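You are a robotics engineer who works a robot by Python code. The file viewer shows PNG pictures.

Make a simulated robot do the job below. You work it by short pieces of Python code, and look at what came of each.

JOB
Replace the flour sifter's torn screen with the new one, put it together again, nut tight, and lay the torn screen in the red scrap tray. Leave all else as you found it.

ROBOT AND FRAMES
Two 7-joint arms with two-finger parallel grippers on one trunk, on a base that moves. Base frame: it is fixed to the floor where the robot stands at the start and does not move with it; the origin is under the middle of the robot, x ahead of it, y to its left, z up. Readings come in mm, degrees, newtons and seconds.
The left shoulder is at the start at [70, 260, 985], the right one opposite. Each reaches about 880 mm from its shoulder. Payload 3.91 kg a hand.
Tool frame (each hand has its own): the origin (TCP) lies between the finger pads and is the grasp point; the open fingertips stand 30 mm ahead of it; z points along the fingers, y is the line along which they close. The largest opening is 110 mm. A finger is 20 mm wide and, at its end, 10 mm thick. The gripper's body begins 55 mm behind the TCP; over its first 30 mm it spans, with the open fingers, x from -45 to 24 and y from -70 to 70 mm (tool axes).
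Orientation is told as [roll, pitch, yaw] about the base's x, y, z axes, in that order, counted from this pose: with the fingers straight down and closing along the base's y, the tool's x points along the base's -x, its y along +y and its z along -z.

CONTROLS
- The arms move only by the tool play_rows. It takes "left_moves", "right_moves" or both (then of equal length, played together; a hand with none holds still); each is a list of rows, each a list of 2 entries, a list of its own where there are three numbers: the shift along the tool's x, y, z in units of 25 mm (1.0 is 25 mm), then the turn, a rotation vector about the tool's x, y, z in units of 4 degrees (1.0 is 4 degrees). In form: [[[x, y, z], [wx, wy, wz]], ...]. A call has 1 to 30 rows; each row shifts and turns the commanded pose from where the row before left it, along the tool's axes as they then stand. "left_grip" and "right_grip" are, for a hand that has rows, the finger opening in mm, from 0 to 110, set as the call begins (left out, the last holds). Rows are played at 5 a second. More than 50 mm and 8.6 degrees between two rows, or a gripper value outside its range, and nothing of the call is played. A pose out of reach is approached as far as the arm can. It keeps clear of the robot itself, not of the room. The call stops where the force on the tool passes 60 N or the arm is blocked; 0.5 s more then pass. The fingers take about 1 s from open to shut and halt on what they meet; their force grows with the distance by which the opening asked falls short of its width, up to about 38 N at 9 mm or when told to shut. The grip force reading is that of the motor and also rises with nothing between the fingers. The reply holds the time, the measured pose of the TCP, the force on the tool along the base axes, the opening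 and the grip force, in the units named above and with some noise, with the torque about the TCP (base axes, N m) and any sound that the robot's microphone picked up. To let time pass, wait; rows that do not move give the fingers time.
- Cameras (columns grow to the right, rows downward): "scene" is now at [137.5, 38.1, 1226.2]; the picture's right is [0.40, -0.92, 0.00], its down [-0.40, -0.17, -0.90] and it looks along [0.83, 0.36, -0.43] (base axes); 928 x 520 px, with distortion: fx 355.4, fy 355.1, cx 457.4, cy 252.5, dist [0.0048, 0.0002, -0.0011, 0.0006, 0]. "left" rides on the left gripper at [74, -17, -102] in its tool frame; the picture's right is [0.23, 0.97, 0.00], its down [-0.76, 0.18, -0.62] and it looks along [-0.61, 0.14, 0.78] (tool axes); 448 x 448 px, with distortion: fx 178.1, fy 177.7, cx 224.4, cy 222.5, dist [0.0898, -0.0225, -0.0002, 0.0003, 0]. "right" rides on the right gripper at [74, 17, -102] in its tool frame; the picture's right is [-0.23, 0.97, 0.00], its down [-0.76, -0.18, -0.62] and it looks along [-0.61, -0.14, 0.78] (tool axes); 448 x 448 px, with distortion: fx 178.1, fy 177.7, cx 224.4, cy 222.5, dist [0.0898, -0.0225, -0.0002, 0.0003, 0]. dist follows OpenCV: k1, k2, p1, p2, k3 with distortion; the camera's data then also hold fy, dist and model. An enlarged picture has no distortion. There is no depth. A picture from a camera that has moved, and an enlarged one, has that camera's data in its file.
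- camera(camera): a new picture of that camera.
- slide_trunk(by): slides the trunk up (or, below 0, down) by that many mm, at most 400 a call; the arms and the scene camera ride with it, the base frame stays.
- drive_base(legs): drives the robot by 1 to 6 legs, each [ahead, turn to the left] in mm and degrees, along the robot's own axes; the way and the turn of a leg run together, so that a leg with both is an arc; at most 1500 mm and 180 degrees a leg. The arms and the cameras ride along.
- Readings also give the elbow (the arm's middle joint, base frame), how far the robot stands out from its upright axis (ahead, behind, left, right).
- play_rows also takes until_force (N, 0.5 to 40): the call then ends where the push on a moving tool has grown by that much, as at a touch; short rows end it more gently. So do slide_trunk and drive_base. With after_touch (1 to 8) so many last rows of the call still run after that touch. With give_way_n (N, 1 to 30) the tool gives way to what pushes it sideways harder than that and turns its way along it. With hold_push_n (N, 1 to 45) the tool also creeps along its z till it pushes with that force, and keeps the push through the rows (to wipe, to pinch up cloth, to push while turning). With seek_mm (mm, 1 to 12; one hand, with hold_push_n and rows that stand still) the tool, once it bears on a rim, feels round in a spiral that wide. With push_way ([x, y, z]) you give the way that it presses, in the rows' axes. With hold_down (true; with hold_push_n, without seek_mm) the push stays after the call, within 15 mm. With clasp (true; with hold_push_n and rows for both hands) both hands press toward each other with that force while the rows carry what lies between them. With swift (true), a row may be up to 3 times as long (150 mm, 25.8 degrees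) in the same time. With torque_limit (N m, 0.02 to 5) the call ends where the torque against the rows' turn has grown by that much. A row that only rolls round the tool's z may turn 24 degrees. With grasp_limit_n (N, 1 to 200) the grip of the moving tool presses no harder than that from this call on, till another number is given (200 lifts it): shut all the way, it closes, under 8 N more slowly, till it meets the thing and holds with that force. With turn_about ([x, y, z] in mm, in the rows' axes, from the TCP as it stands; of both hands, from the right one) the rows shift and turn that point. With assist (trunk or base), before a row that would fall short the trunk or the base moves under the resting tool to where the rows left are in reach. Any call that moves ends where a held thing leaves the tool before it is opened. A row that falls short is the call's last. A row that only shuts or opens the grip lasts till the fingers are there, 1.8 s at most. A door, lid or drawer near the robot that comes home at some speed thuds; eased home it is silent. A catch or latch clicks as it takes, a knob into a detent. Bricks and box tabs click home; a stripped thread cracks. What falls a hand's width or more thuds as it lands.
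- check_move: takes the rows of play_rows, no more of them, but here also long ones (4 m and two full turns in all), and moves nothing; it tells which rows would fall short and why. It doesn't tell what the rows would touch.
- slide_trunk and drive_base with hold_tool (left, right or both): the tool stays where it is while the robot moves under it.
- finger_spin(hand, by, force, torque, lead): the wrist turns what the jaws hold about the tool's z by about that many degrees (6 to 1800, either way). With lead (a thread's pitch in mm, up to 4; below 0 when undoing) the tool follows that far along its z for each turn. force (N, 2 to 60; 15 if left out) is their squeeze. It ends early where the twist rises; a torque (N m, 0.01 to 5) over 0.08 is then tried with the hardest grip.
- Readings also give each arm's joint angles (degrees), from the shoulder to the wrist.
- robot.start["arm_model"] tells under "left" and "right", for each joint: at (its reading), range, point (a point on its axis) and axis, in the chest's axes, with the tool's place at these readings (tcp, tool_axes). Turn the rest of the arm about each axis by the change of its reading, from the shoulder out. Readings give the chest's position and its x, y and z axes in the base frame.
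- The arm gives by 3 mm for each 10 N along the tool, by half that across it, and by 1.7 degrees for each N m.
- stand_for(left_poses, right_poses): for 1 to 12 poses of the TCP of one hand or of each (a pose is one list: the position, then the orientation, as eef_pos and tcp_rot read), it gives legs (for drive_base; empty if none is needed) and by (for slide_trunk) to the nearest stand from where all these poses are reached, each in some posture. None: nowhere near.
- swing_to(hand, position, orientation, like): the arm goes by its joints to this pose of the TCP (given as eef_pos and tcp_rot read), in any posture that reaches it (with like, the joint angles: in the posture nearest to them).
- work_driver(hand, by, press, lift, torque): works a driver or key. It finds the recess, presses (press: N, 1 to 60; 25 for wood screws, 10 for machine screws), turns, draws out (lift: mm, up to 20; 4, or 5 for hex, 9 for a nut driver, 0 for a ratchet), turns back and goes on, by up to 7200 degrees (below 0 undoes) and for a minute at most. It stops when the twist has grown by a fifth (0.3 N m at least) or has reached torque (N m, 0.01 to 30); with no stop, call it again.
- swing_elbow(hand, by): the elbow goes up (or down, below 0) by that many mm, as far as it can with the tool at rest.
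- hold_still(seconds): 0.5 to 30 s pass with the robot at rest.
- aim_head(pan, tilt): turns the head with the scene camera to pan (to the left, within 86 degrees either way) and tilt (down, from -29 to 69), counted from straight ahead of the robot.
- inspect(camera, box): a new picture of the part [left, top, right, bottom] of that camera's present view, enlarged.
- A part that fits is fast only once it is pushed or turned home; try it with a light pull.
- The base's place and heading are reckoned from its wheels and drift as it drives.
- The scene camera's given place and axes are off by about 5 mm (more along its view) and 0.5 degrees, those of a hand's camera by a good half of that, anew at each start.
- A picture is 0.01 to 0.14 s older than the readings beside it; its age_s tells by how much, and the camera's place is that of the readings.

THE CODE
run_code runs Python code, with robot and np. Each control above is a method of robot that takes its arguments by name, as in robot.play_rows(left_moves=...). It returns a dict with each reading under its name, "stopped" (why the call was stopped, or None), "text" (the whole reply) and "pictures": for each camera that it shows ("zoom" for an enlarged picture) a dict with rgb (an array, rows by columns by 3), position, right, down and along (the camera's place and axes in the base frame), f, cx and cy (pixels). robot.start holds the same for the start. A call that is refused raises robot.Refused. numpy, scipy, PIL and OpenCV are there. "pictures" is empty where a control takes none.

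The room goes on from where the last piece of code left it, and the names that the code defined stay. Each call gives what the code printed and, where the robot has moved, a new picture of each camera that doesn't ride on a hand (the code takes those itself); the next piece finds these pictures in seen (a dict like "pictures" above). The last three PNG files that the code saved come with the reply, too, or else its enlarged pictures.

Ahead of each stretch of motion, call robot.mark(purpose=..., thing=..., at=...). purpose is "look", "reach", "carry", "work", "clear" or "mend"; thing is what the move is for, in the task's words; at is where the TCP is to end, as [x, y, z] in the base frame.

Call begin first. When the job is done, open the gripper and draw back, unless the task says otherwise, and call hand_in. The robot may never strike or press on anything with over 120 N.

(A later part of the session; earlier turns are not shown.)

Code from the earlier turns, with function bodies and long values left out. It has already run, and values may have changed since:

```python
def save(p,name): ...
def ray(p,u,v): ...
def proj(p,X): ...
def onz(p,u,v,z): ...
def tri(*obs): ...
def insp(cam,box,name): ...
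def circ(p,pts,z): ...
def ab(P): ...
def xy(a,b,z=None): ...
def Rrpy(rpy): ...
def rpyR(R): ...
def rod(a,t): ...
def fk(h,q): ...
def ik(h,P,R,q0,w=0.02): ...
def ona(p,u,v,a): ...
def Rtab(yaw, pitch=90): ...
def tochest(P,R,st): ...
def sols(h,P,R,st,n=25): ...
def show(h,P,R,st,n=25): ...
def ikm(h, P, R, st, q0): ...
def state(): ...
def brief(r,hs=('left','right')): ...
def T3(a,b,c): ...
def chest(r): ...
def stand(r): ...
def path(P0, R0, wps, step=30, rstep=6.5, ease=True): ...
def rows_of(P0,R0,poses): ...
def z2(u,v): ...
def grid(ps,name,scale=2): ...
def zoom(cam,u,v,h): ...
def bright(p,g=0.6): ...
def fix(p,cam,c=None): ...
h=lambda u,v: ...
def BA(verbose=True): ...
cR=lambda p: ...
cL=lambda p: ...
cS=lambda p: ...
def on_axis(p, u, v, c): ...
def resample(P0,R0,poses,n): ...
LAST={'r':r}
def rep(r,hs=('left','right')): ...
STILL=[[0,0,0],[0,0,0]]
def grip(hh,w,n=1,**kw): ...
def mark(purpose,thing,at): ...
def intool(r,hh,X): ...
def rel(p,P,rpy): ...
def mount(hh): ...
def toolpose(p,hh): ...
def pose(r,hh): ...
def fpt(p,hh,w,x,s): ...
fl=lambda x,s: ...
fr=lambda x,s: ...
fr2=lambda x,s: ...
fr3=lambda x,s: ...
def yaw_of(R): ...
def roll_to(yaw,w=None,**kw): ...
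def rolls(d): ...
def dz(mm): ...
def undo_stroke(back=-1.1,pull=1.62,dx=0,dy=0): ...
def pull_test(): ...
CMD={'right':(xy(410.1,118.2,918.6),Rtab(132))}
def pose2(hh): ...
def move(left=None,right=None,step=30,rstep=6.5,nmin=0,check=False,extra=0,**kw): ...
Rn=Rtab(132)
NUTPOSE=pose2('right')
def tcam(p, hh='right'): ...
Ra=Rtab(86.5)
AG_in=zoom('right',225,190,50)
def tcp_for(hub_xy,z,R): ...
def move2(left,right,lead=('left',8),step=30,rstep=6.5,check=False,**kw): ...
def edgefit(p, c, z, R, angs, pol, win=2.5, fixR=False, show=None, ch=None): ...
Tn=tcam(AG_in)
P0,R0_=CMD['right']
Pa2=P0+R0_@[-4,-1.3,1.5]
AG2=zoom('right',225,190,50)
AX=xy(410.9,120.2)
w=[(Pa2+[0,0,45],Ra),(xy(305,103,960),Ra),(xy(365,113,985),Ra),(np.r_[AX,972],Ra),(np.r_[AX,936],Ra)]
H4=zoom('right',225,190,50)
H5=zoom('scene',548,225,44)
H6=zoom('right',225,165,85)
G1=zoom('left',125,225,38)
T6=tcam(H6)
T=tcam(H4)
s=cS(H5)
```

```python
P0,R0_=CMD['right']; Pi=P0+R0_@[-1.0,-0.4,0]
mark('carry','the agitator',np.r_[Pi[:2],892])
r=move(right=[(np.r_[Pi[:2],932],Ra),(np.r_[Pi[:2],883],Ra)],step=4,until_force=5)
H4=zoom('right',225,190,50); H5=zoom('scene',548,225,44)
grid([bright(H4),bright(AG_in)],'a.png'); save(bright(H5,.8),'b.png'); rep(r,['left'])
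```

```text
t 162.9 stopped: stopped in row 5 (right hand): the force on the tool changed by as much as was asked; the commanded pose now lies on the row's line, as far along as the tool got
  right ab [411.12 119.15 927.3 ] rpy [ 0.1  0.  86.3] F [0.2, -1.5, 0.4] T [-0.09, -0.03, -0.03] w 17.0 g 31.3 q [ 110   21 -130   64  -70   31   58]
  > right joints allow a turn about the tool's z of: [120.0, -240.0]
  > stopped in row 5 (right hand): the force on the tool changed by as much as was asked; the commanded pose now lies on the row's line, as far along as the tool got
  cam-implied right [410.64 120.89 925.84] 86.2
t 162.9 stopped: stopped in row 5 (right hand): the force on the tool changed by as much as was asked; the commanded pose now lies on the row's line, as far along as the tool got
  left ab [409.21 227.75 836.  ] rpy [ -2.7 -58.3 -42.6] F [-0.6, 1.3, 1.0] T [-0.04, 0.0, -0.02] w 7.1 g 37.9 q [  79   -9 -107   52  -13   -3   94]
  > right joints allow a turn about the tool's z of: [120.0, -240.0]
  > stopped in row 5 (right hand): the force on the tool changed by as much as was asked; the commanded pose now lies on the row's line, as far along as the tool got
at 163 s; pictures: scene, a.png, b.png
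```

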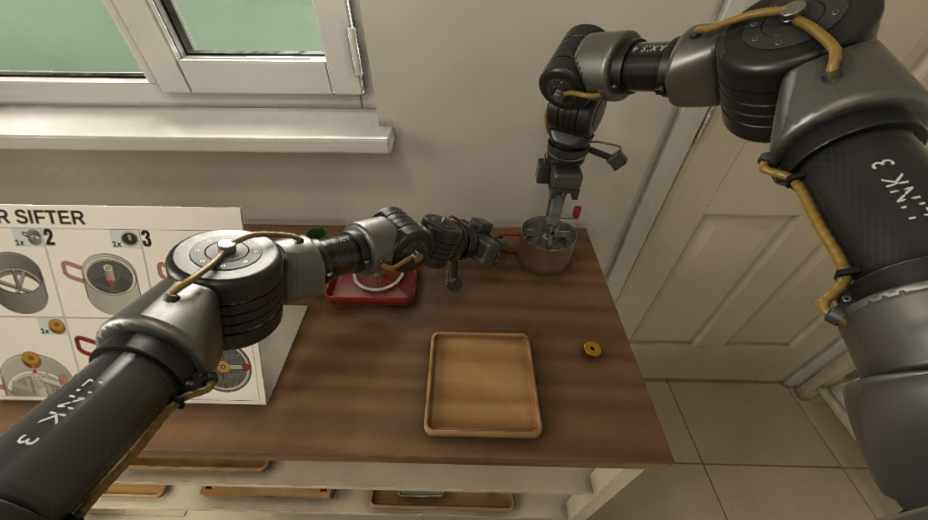

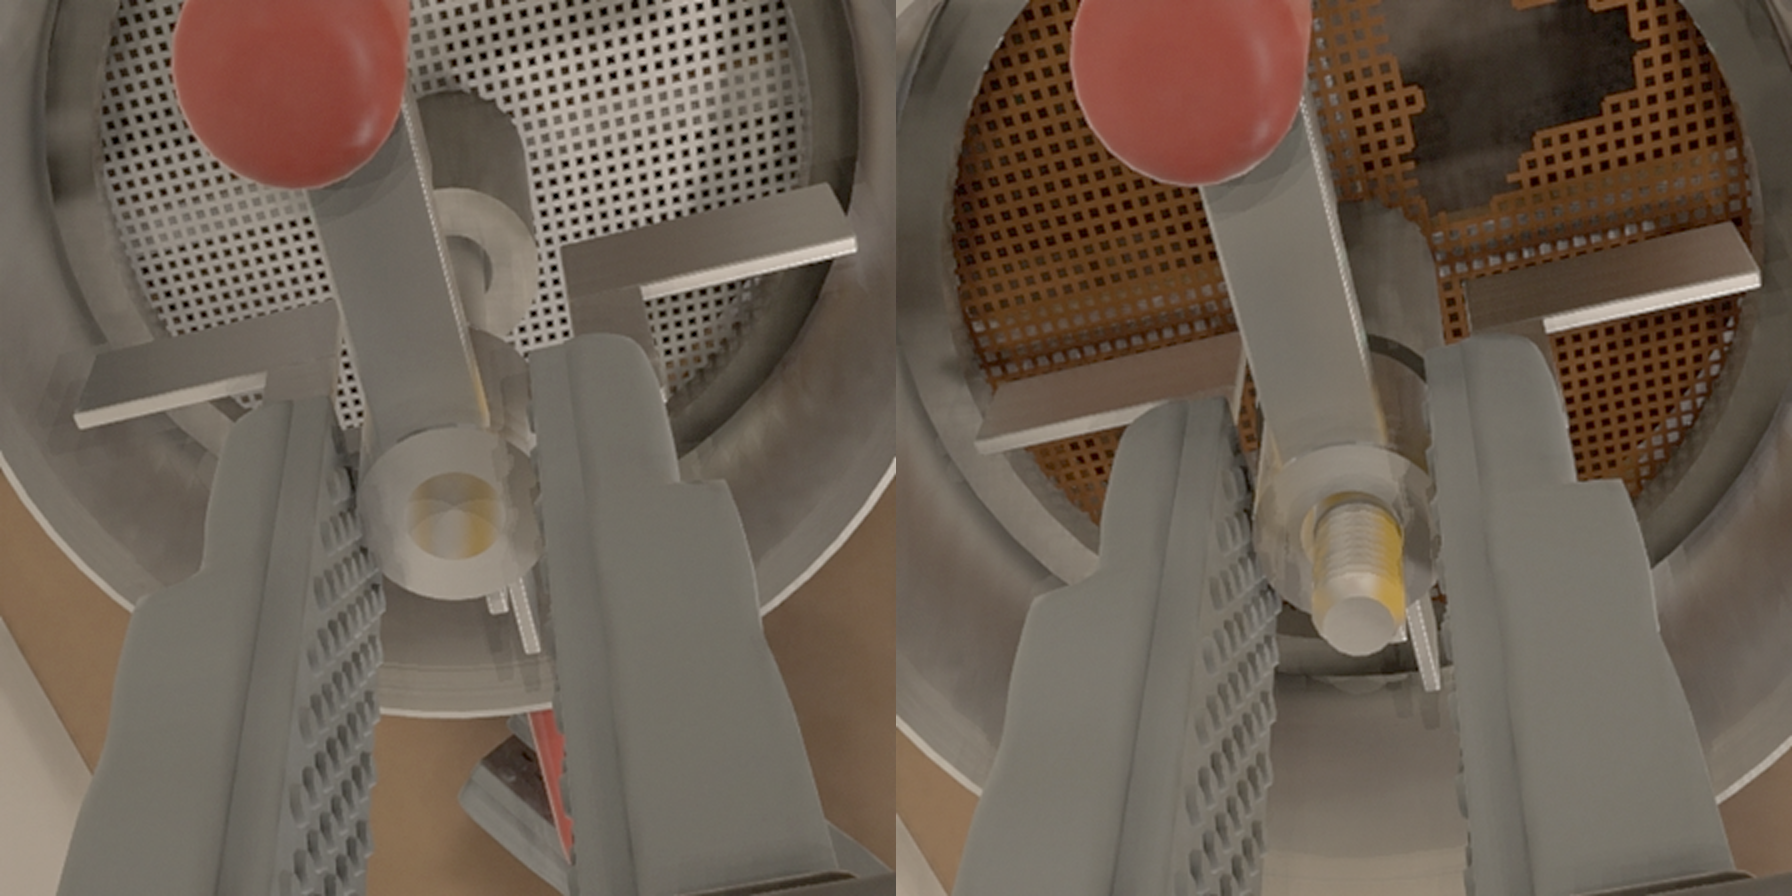

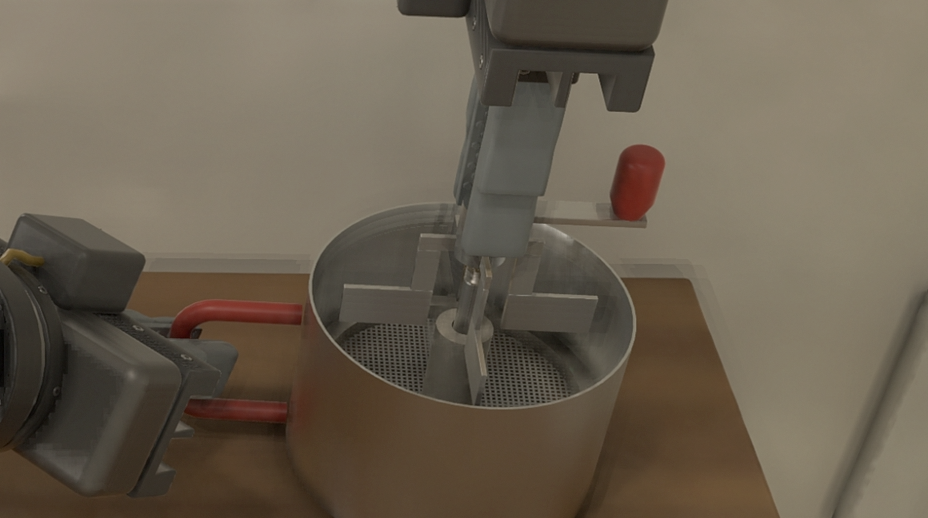

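```python
H6=zoom('right',225,165,85); T6=tcam(H6); T=tcam(H4)
for d in (62,64,66): print('cup',d,edgefit(T6,[0,0],d,56.65,np.r_[np.arange(-120,130,4)],-1))
print('screen hub',onz(T,*h(453,266),926.5-851))
G1=zoom('left',125,225,38); H7=zoom('scene',549,229,20)
grid([bright(G1)],'a.png'); save(bright(H7,.7),'b.png')
```

```text
cup 62 (array([0.93, 0.06]), 55.75, 0.02, 63)
cup 64 (array([ 0.06, -0.13]), 56.43, 0.02, 63)
cup 66 (array([-0.8 , -0.32]), 57.1, 0.03, 63)
screen hub [ 0.77  0.59 75.5 ]
at 163 s; pictures: a.png, b.png
```

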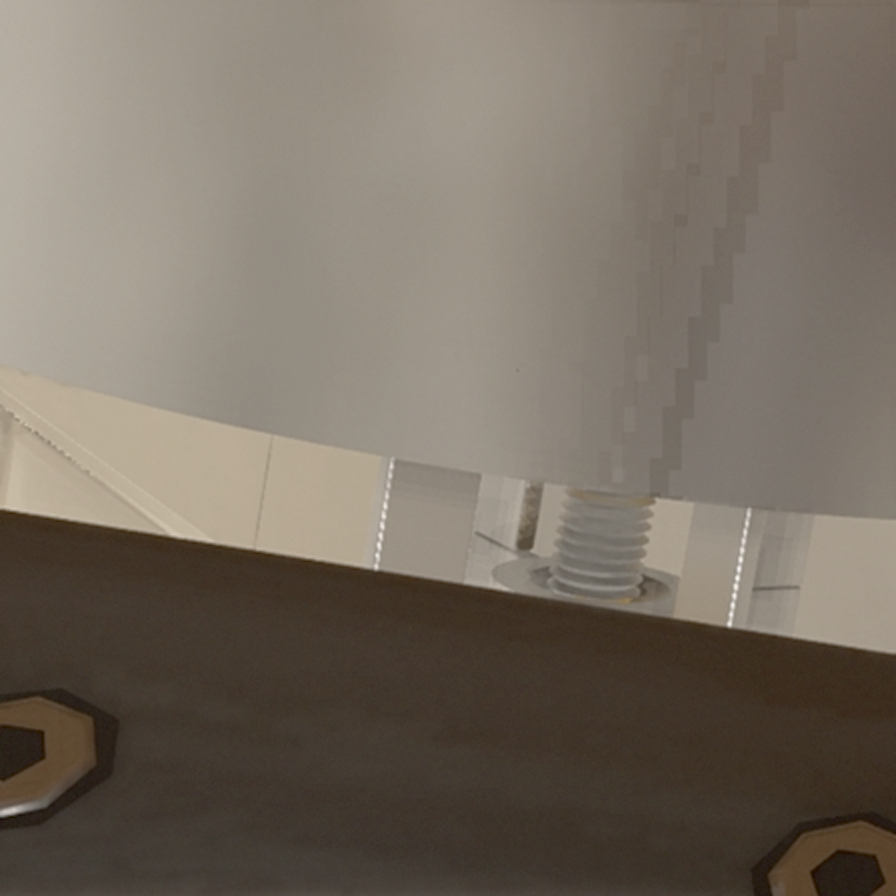

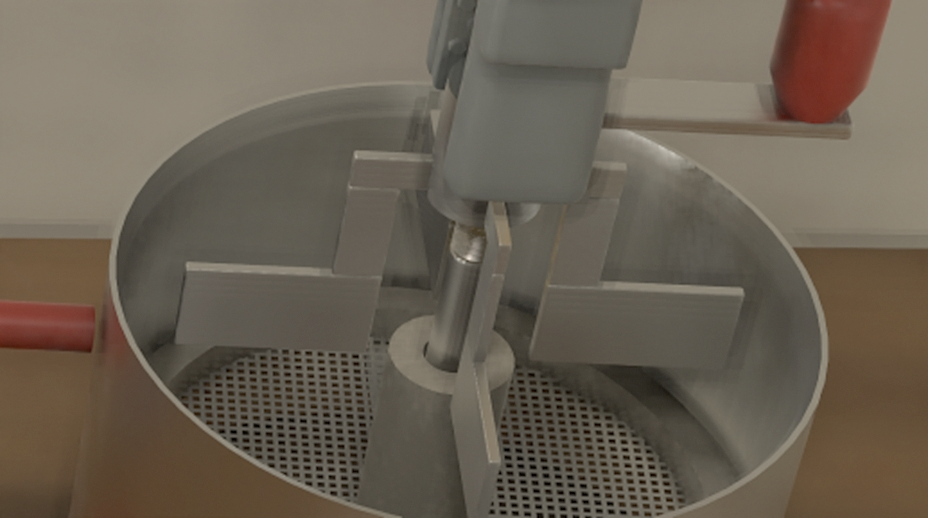

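```python
mark('carry','the agitator',np.r_[Pi[:2],892])
rows=[[[0.4/25,0,2/25],[0,0,0]]]+[dz(-3)]*13
r=robot.play_rows(right_moves=rows,until_force=9,give_way_n=2); rep(r); CMD['right']=None
H4=zoom('right',225,190,50); H5=zoom('scene',548,225,44)
grid([bright(H4),bright(AG_in)],'a.png'); save(bright(H5,.8),'b.png'); print(ab(pose2('right')[0]))
```

```text
t 166.2 stopped: stopped in row 14 (right hand): the force on the tool changed by as much as was asked; the commanded pose now lies on the row's line, as far along as the tool got
  left ab [409.05 228.4  836.3 ] rpy [ -2.8 -58.3 -42.5] F [0.3, 0.3, 0.5] T [-0.2, -0.11, 0.0] w 7.1 g 37.8 q [  79   -9 -107   52  -13   -4   94]
  right ab [411.64 119.65 893.8 ] rpy [ 0.1 -0.1 86.3] F [-0.2, -1.1, 0.9] T [0.0, 0.0, 0.0] w 17.0 g 30.9 q [ 107   22 -129   64  -68   28   59]
  > right joints allow a turn about the tool's z of: [120.0, -240.0]
  > stopped in row 14 (right hand): the force on the tool changed by as much as was asked; the commanded pose now lies on the row's line, as far along as the tool got
[411.7  120.17 893.4 ]
at 166 s; pictures: scene, a.png, b.png
```

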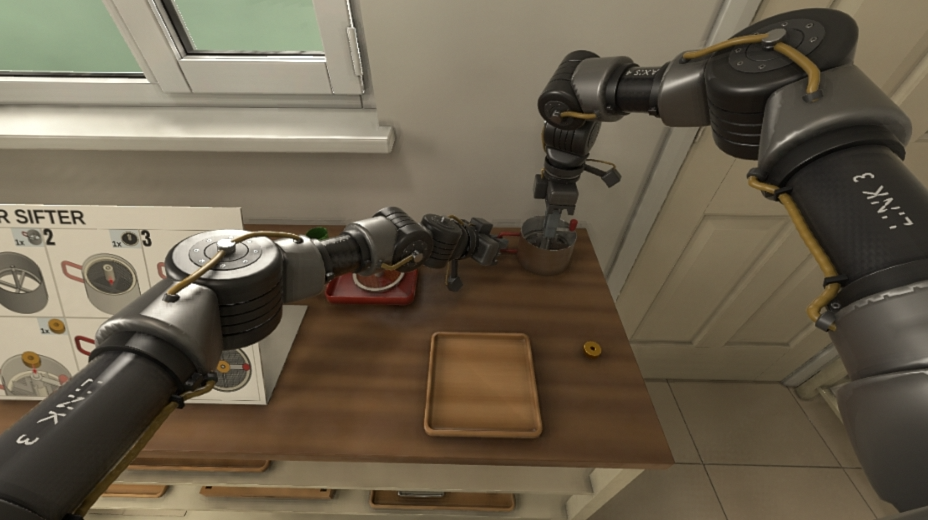

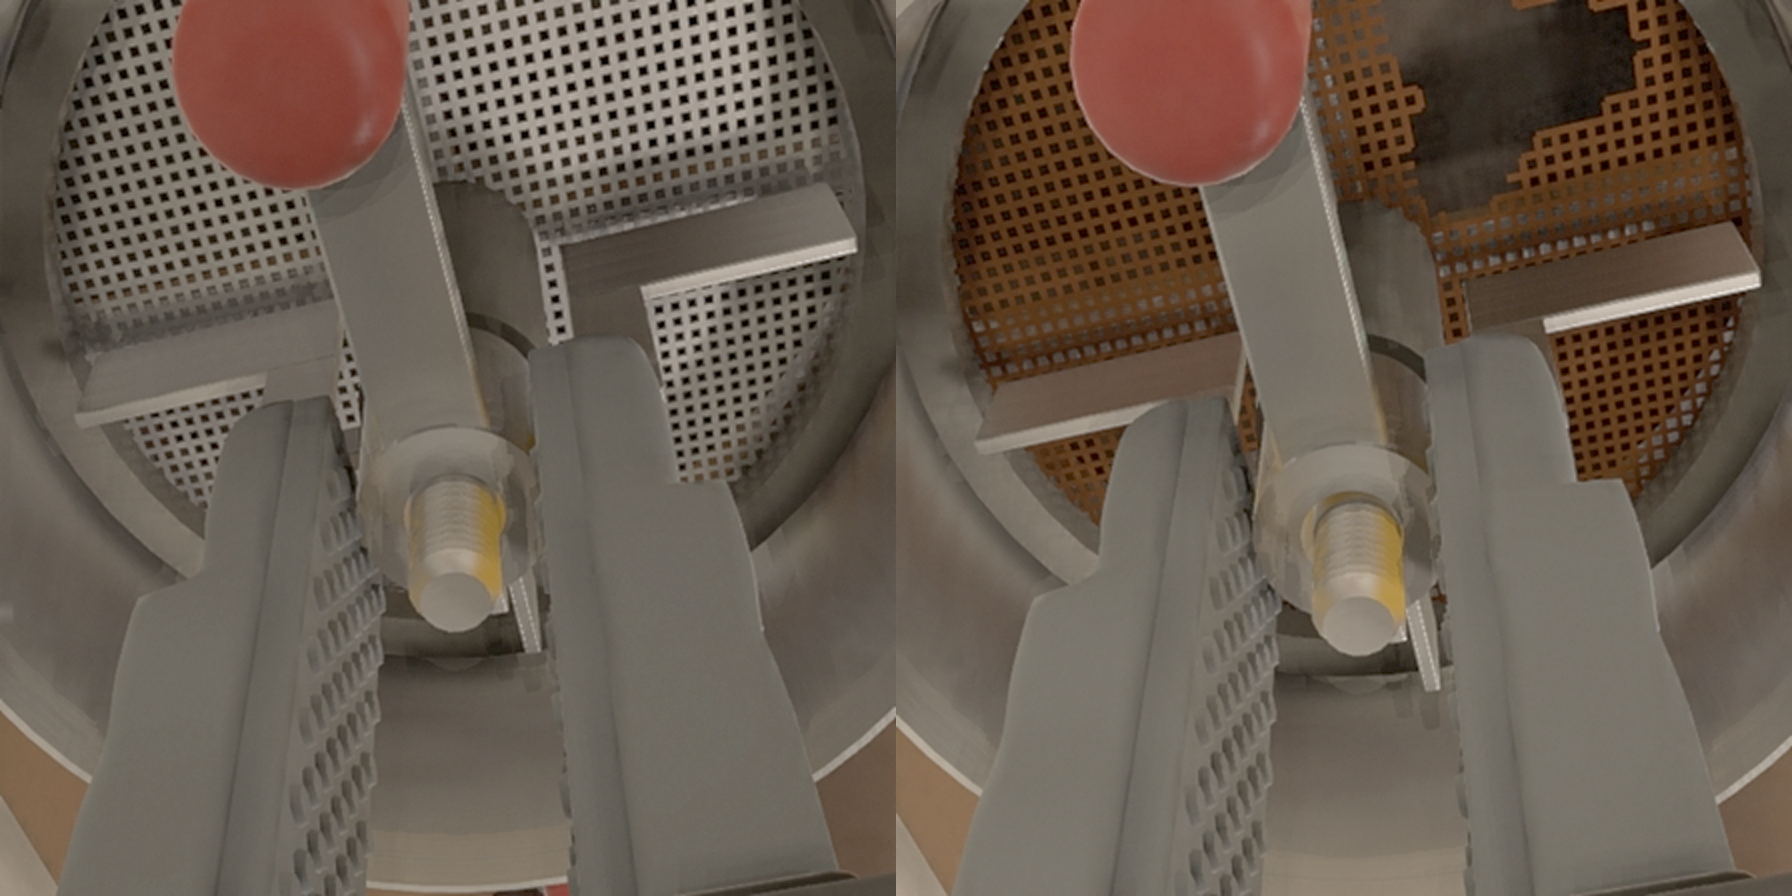

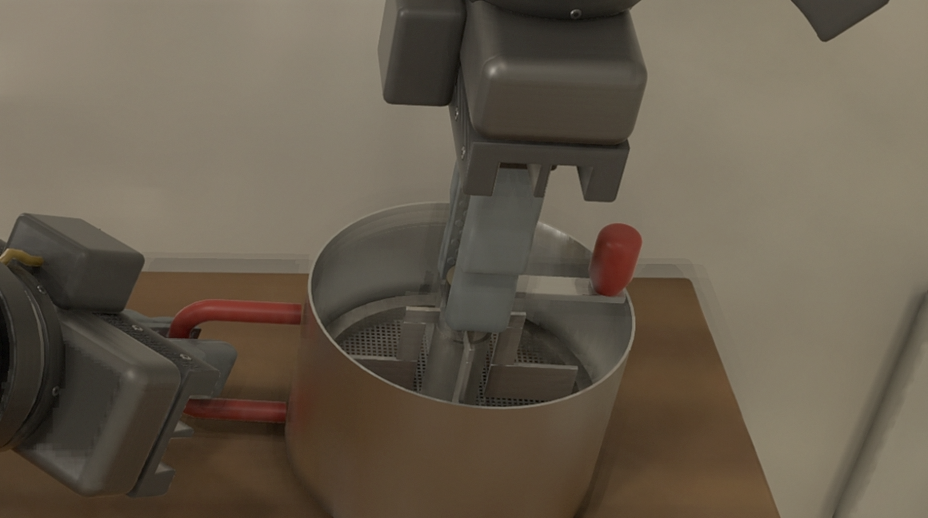

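```python
Pc,Rc_=pose2('right')
mark('clear','the agitator',np.r_[Pc[:2],935])
r=grip('right',32)
Pk=NUTPOSE[0].copy(); print(ab(Pk))
w=[(np.r_[Pc[:2],925],Ra),(xy(375,115,948),Rtab(93)),(xy(230,84,915),Rtab(122)),(np.r_[Pk[:2],865],Rn),(np.r_[Pk[:2],838],Rn)]
move(right=w,step=26,check=True)
mark('reach','the nut',Pk)
r=move(right=w,step=26,right_grip=40)
H4=zoom('right',225,190,38); H5=zoom('scene',548,225,44)
grid([bright(H4,.8)],'a.png'); save(bright(H5,.8),'b.png')
```

```text
t 167.0 stopped: None
  right ab [412.09 119.86 893.5 ] rpy [ 0.1 -0.1 86.3] F [0.8, 0.0, 0.0] T [0.0, -0.03, 0.0] w 31.9 g 0.0 q [ 107   22 -129   64  -68   28   59]
  > right joints allow a turn about the tool's z of: [120.0, -240.0]
[173.65  74.28 825.41]
14 rows: every row is in reach
t 170.2 stopped: None
  right ab [174.7   73.16 838.1 ] rpy [  0.    0.1 131.8] F [-0.2, -0.3, -0.3] T [0.0, -0.01, 0.02] w 39.8 g 0.0 q [ 108   45 -124  129  -66   -3   51]
  > right joints allow a turn about the tool's z of: [120.0, -220.0]
  cam-implied right [174.12  74.01 837.51] 131.8
at 170 s; pictures: scene, a.png, b.png
```

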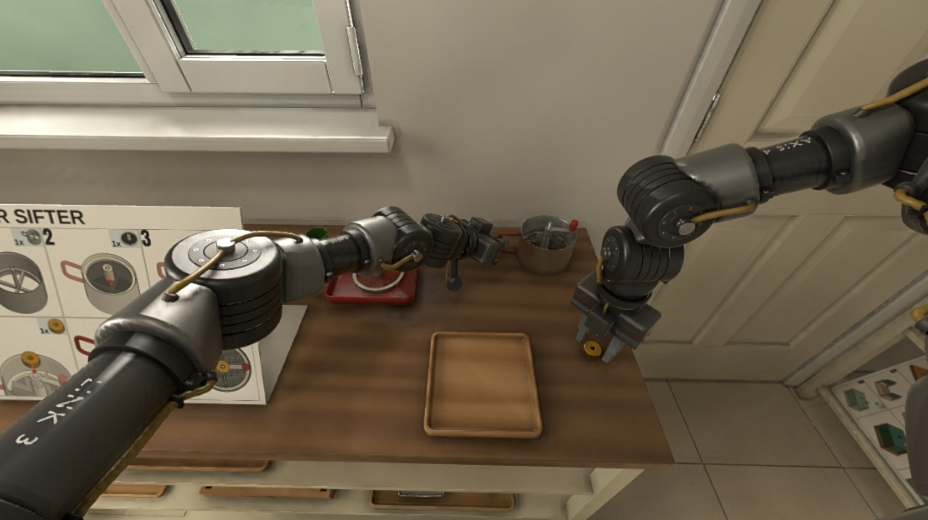

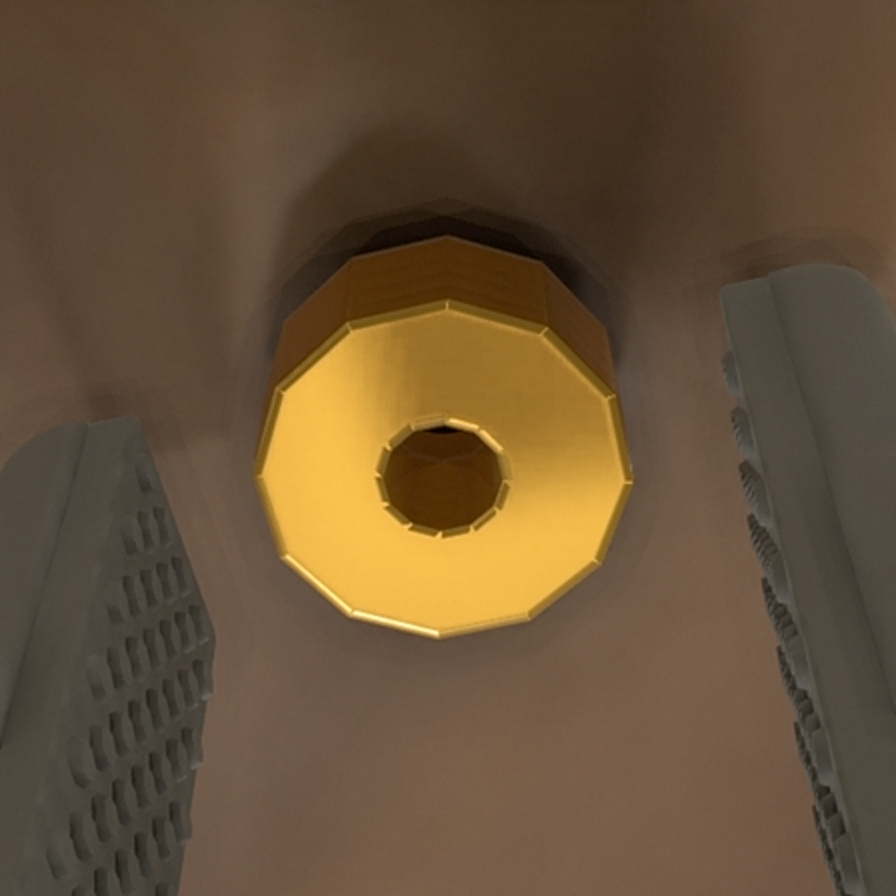

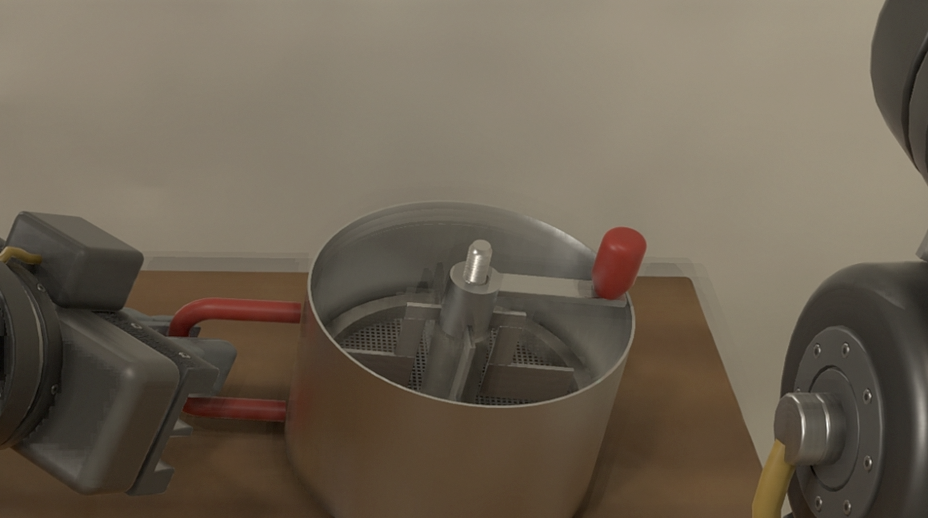

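```python
def nutfit(p,vs):
    T=tcam(p); ds=np.array([15,25,35.]); fs=[circ(T,[h(*v) for v in vs],d) for d in ds]
    Rr=[np.mean([np.linalg.norm(onz(T,*h(*v),d)[:2]-f[0]) for v in vs]) for d,f in zip(ds,fs)]
    d=np.interp(13.95,Rr,ds); c=circ(T,[h(*v) for v in vs],d)[0]
    an=np.degrees(np.angle(np.mean([np.exp(12j*np.arctan2(*(onz(T,*h(*v),d)[:2]-c)[::-1])) for v in vs])))/12
    return c,d,an
vs=[(447,298),(547,326),(615,394),(634,482),(602,565),(531,621),(439,639),(349,615),(281,557),(254,473),(277,388),(347,322)]
c,d,an=nutfit(H4,vs); print(c,d,an)
P0,R0_=CMD['right']; Pk2=P0+R0_@[c[0],c[1],0]; Pk2[2]=825.6
mark('reach','the nut',Pk2)
r=move(right=[(Pk2,Rn)],step=8,right_grip=34)
H4=zoom('right',225,195,38); grid([bright(H4,.8)],'a.png'); print(proj(tcam(H4),[[0,0,19.8]])*2)
```

```text
[-1.09 -0.92] 31.752766468988447 14.568196727560235
t 171.1 stopped: None
  right ab [174.74  74.28 827.  ] rpy [  0.    0.1 131.8] F [-0.1, -0.7, -0.3] T [0.02, -0.02, 0.01] w 34.1 g 0.0 q [ 107   45 -124  128  -65   -4   51]
  > right joints allow a turn about the tool's z of: [120.0, -220.0]
  cam-implied right [173.5   75.6  827.54] 131.8
[[454.49 490.33]]
at 171 s; pictures: scene, a.png
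```

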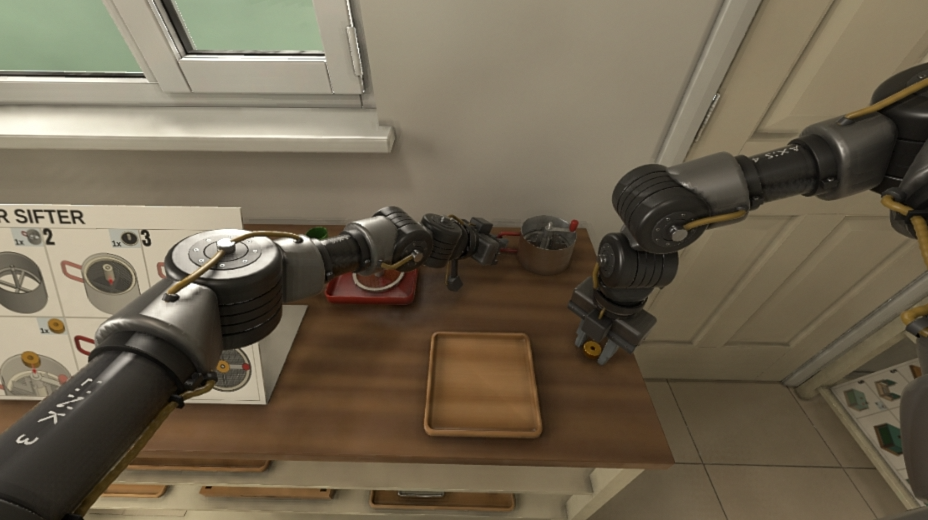

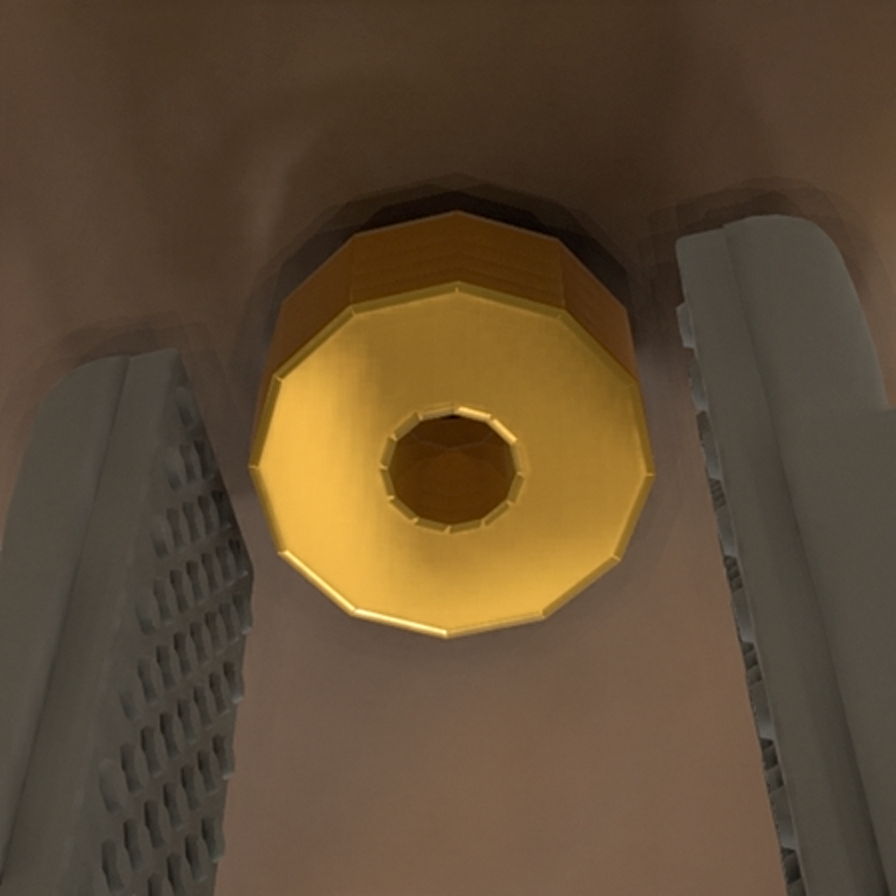

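```python
vs=[(457,282),(564,310),(637,381),(656,475),(621,561),(545,619),(447,639),(352,614),(279,555),(249,468),(274,375),(350,307)]
c,d,an=nutfit(H4,vs); print(c,d,an)
P0,R0_=CMD['right']; Pk3=P0+R0_@[c[0],c[1],min(1.5,d-20)]
mark('reach','the nut',Pk3)
r=move(right=[(Pk3,Rn)],step=8,extra=4,right_grip=0,grasp_limit_n=25)
AX=xy(411.3,120.6)
w=[(Pk3+[0,0,40],Rn),(xy(240,88,920),Rn),(xy(370,114,955),Rn),(np.r_[AX,948],Rn),(np.r_[AX,932],Rn)]
move(right=w,step=26,check=True)
mark('carry','the nut',np.r_[AX,914])
r=move(right=w,step=26)
H4=zoom('right',225,195,38); H6=zoom('right',225,165,85); H5=zoom('scene',549,225,20)
grid([bright(H4,.8),bright(H6,.8)],'a.png'); save(bright(H5,.8),'b.png')
```

```text
[0.88 0.11] 20.884468540038455 14.420201161529272
t 172.1 stopped: None
  right ab [174.62  74.2  825.  ] rpy [  0.    0.  131.8] F [-0.8, 0.4, 0.6] T [-0.02, 0.0, -0.02] w 27.0 g 22.3 q [ 106   45 -124  128  -65   -4   50]
  > right joints allow a turn about the tool's z of: [120.0, -220.0]
  cam-implied right [174.6   74.71 825.93] 131.8
14 rows: every row is in reach
t 175.3 stopped: None
  right ab [411.91 120.42 931.5 ] rpy [  0.    0.  131.8] F [0.8, -0.3, -0.4] T [0.0, -0.02, 0.0] w 27.0 g 22.7 q [ 111   21 -128   63  -71   31   12]
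  > right joints allow a turn about the tool's z of: [160.0, -190.0]
  cam-implied right [411.25 122.77 933.65] 131.7
at 175 s; pictures: scene, a.png, b.png
```

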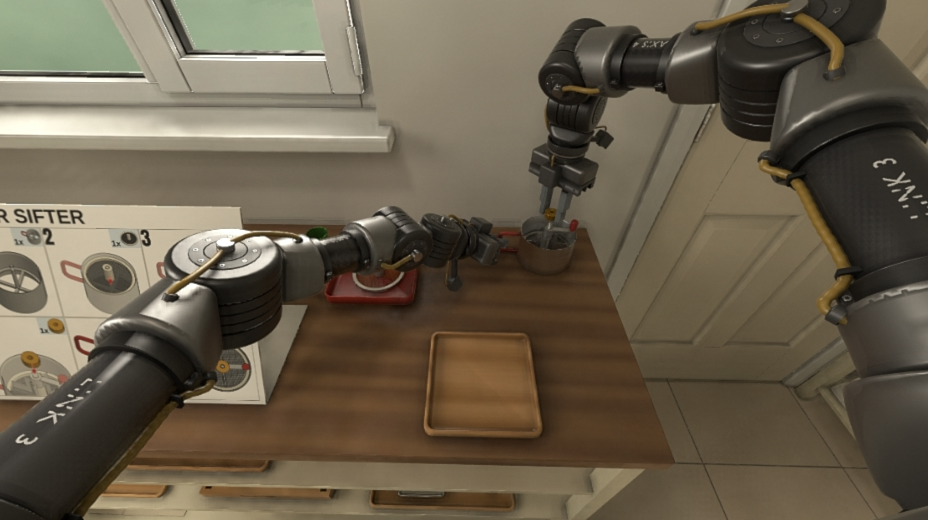

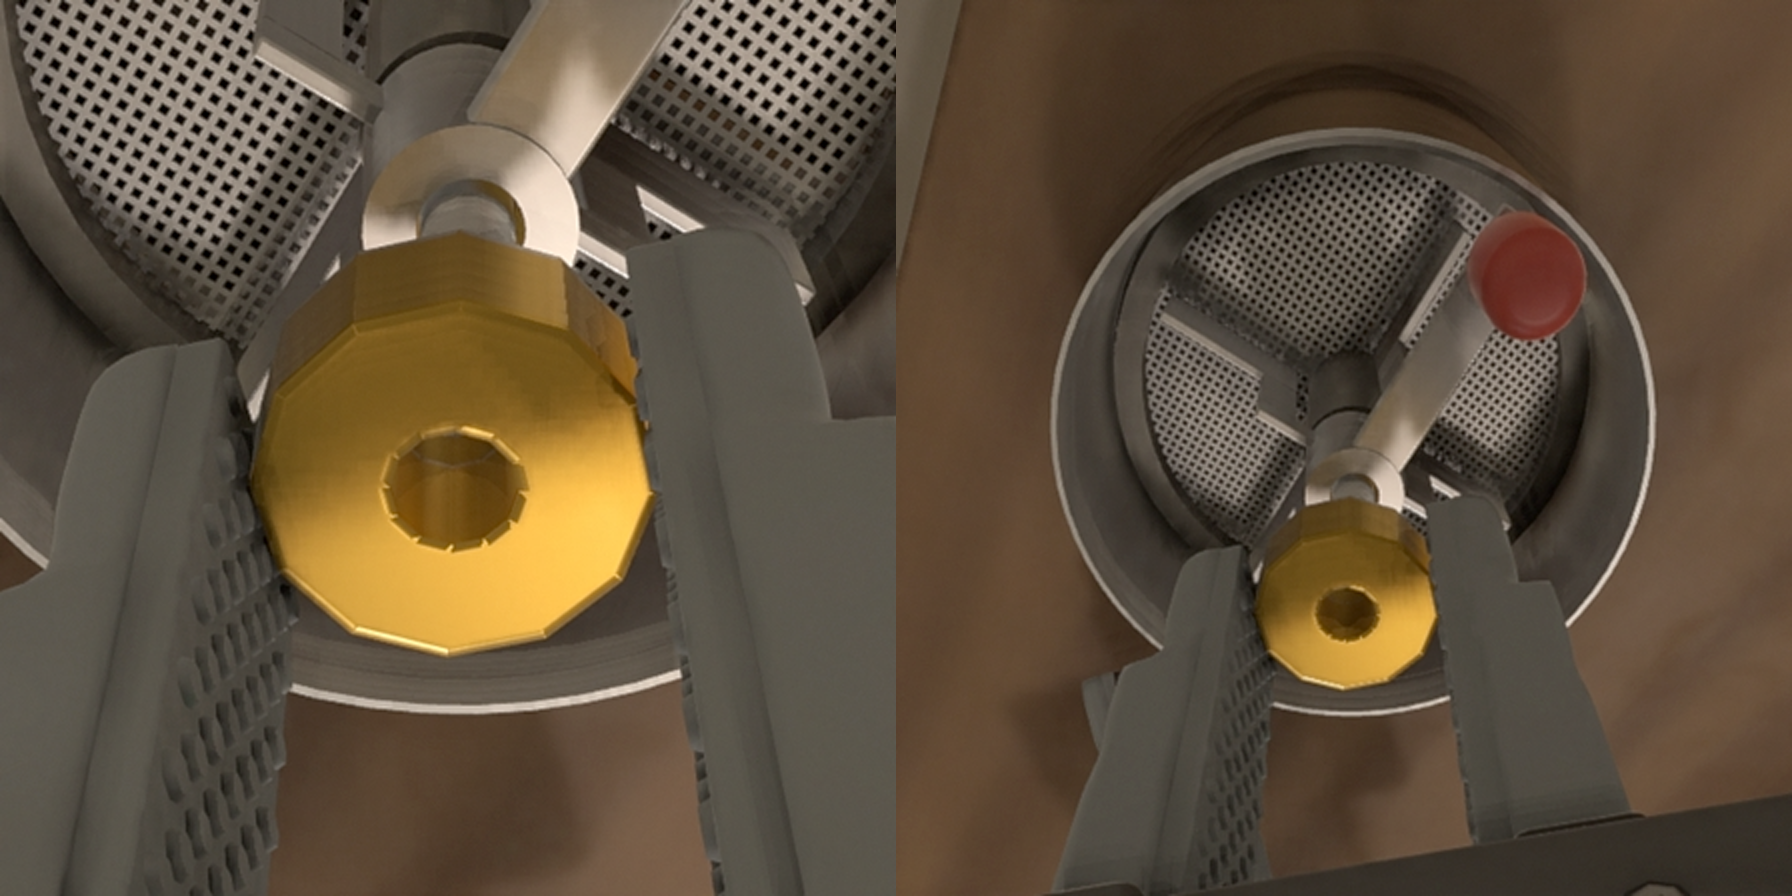

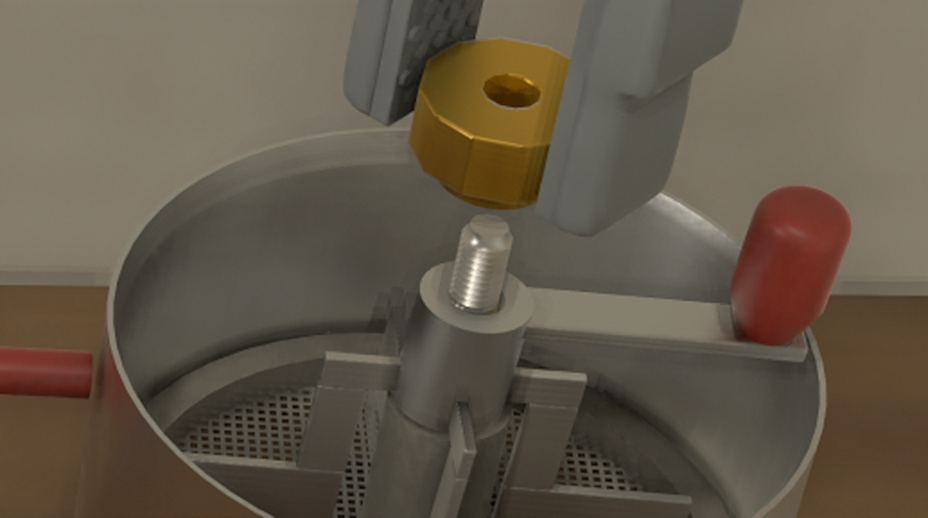

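```python
vs=[(459,300),(566,328),(637,401),(656,494),(621,579),(545,637),(448,657),(353,633),(279,573),(250,484),(275,391),(352,325)]
cn,dn,an=nutfit(H4,vs); print('nut',cn,dn)
T6=tcam(H6); T=tcam(H4)
for d in (68,70,72): print('cup',d,edgefit(T6,[0,0],d,56.65,np.r_[np.arange(-120,130,4)],-1))
for d in (58,60): print('hub',d,edgefit(T,onz(T,*h(471,226),d),d,9,np.arange(-80,100,8),-1,win=.8),'post',onz(T,*h(468,232),d))
s=cS(H5); zT=pose2('right')[0][2]
A_,B_=onz(s,512,90,zT-dn),onz(s,488,222,886.9); P0,R0_=CMD['right']; print(ab(A_),ab(B_),R0_.T@(B_-A_))
```

```text
nut [ 0.13 -0.06] 19.78308523883197
cup 68 (array([0.54, 1.36]), 56.09, 0.03, 63)
cup 70 (array([-0.3 ,  1.19]), 56.73, 0.03, 63)
cup 72 (array([-1.14,  1.02]), 57.39, 0.03, 63)
hub 58 (array([1.26, 1.86]), 8.91, 0.01, 23) post [ 1.13  1.67 58.  ]
hub 60 (array([0.37, 1.69]), 9.02, 0.04, 23) post [ 0.25  1.49 60.  ]
[411.81 121.84 912.79] [412.3  120.97 886.9 ] [ 0.97  0.21 25.89]
at 175 s; pictures: none, as the robot has not moved
```

```python
Pi=P0+R0_@[0.3,1.4,0]
mark('carry','the nut',np.r_[Pi[:2],914])
r=move(right=[(np.r_[Pi[:2],926],Rn),(np.r_[Pi[:2],908],Rn)],step=2.5,until_force=6,give_way_n=2)
H4=zoom('right',225,195,38); G1=zoom('left',125,225,38); H5=zoom('scene',549,225,20)
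grid([bright(G1),bright(H4,.8)],'a.png'); save(bright(H5,.8),'b.png'); rep(r,['left'])
```

```text
t 178.0 stopped: stopped in row 11 (right hand): the force on the tool changed by as much as was asked; the commanded pose now lies on the row's line, as far along as the tool got
  right ab [411.4  120.42 913.5 ] rpy [  0.    0.  131.8] F [-0.6, 0.7, 0.4] T [0.01, -0.02, 0.0] w 27.0 g 22.9 q [ 109   22 -128   64  -70   29   12]
  > right joints allow a turn about the tool's z of: [160.0, -190.0]
  > stopped in row 11 (right hand): the force on the tool changed by as much as was asked; the commanded pose now lies on the row's line, as far along as the tool got
  cam-implied right [410.66 120.74 913.96] 131.7
t 178.0 stopped: stopped in row 11 (right hand): the force on the tool changed by as much as was asked; the commanded pose now lies on the row's line, as far along as the tool got
  left ab [409.03 228.31 836.2 ] rpy [ -2.8 -58.3 -42.5] F [1.3, 0.9, 0.1] T [-0.05, 0.22, 0.03] w 7.1 g 37.9 q [  79   -9 -107   52  -14   -3   94]
  > right joints allow a turn about the tool's z of: [160.0, -190.0]
  > stopped in row 11 (right hand): the force on the tool changed by as much as was asked; the commanded pose now lies on the row's line, as far along as the tool got
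at 178 s; pictures: scene, a.png, b.png
```

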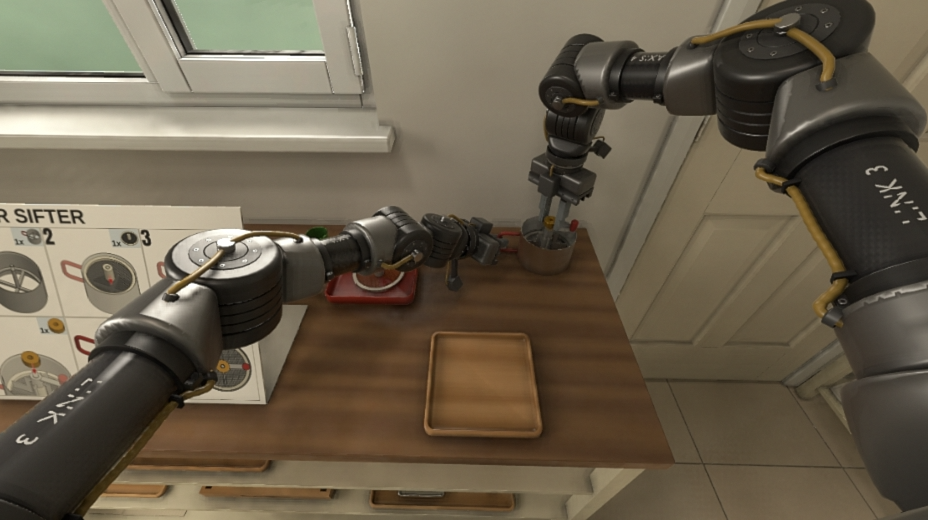

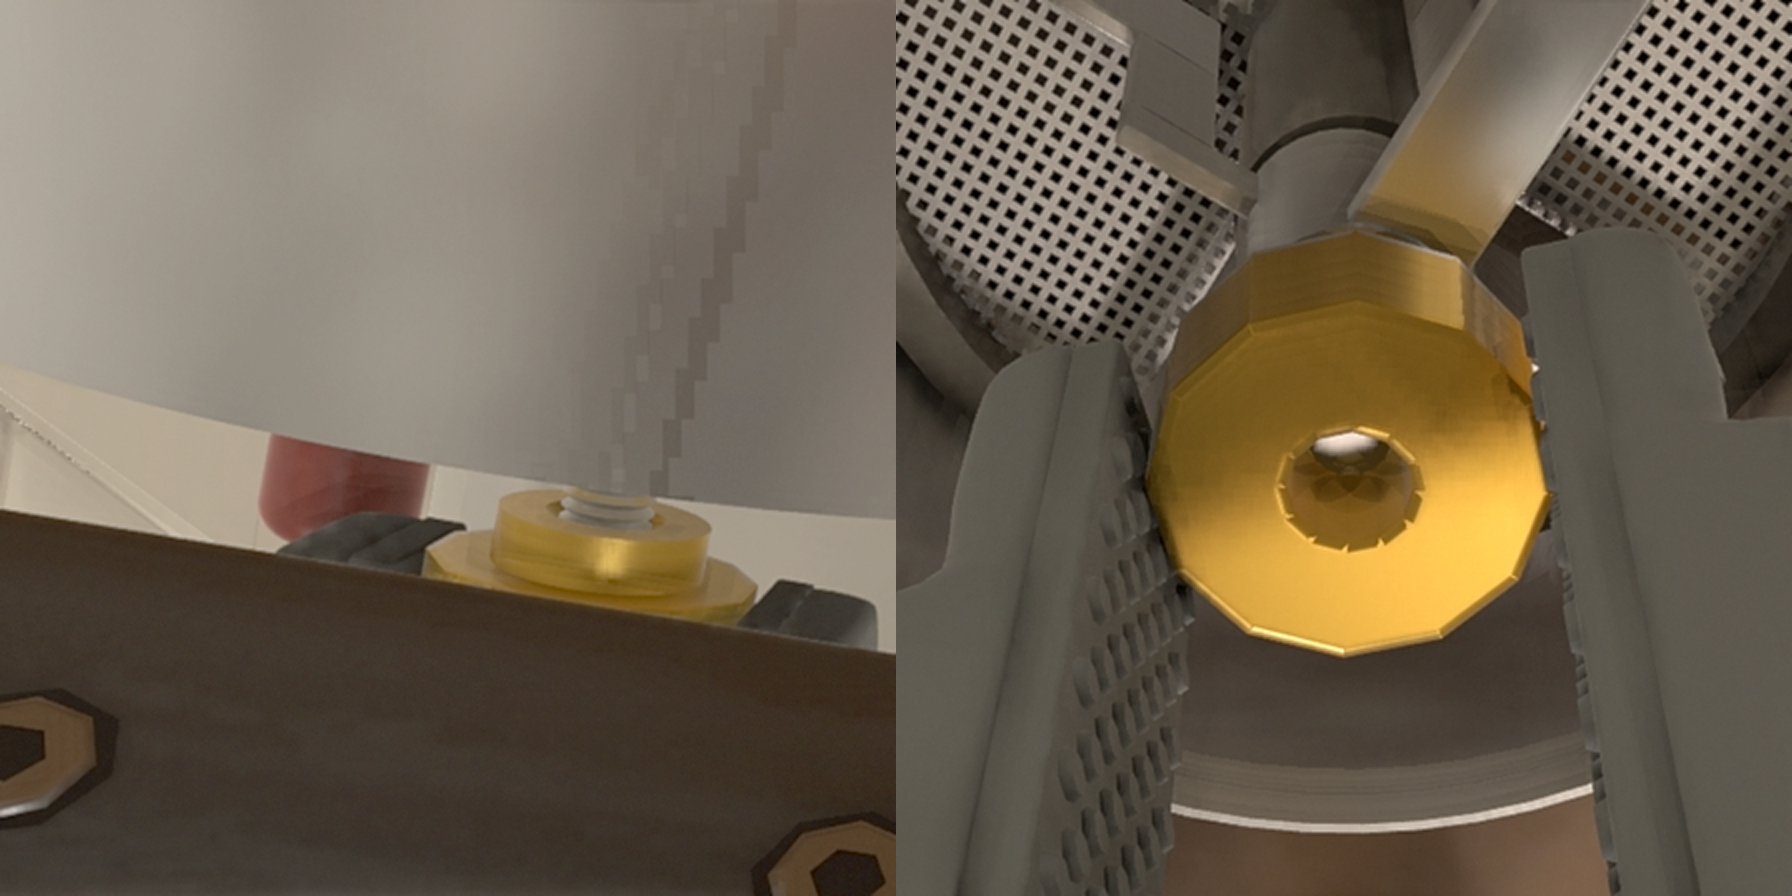

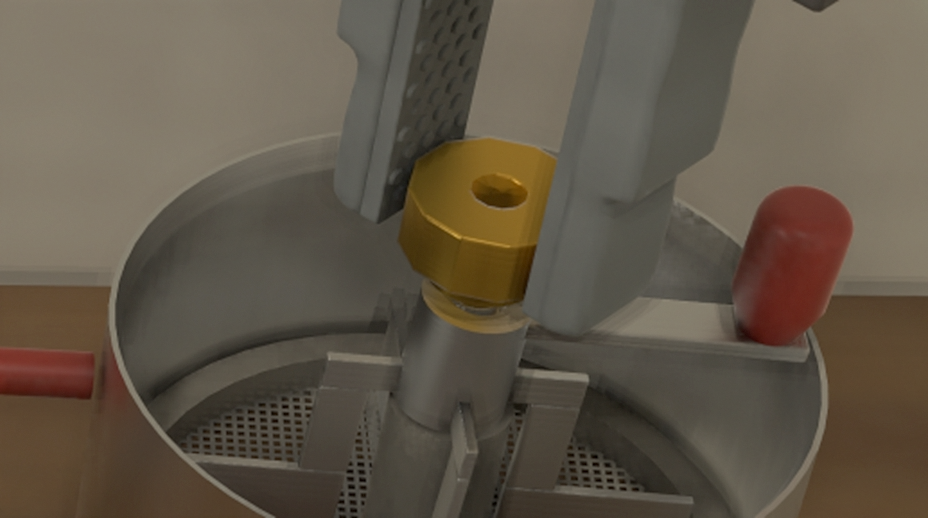

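```python
ON=[0]
def on_stroke(first=False,push=1.2,back=0.68,lim=0.3,per=23.5,gl=22):
    if not first:
        y=yaw_of(pose2('right')[1]); d=150 if abs(y+18)<3 else 132-y
        r=robot.play_rows(right_moves=[STILL]+rolls(d)+[dz(back)],right_grip=36); LAST['r']=r
        if r['stopped']: rep(r); return r
    n=int(np.ceil(150/per))
    r=robot.play_rows(right_moves=([] if first else [STILL])+[dz(-push)]+[[[0,0,0],[0,0,150/n/4]]]*n+[STILL,STILL],right_grip=0,grasp_limit_n=gl,torque_limit=lim); LAST['r']=r
    P2,R2_=pose2('right'); ON[0]+=132-yaw_of(R2_)
    print('on',round(ON[0]),'end',ab(P2),round(yaw_of(R2_),1),'F',r['right_ft_force'],r['right_torque'],r['right_grip_width'],r['stopped'],[l for l in r['text'].split('\n') if not l.startswith(('time_s','left','right','trunk travel','robot x','stands out','chest','head pan'))]); return r
mark('work','the nut',np.r_[Pi[:2],908.5])
r=on_stroke(first=True)
for i in range(2):
    if r['stopped']: break
    r=on_stroke()
H4=zoom('right',225,195,38); G1=zoom('left',125,225,38)
grid([bright(G1),bright(H4,.8)],'a.png'); rep(r)
```

```text
on 151 end [411.78 120.73 913.01] -18.6 F [0.5, 0.5, 2.7] [0.03, 0.01, 0.05] 27.0 None []
on 301 end [412.02 119.75 910.64] -18.4 F [-0.3, 0.5, 0.2] [0.02, -0.01, 0.01] 26.9 None []
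on 451 end [412.32 119.83 910.83] -18.4 F [-2.0, -0.1, 1.2] [0.02, 0.01, 0.02] 26.8 None []
t 191.0 stopped: None
  left ab [409.22 228.26 836.2 ] rpy [ -2.8 -58.3 -42.4] F [0.2, 1.6, -0.2] T [-0.21, -0.11, -0.04] w 7.1 g 37.9 q [  79   -9 -107   52  -13   -4   94]
  right ab [412.53 119.97 910.  ] rpy [  0.1  -0.1 -18.3] F [-2.0, -0.1, 1.2] T [0.02, 0.01, 0.02] w 26.8 g 22.1 q [ 105   23 -118   60  -77   23  157]
  > right joints allow a turn about the tool's z of: [10.0, -340.0]
at 191 s; pictures: scene, a.png
```

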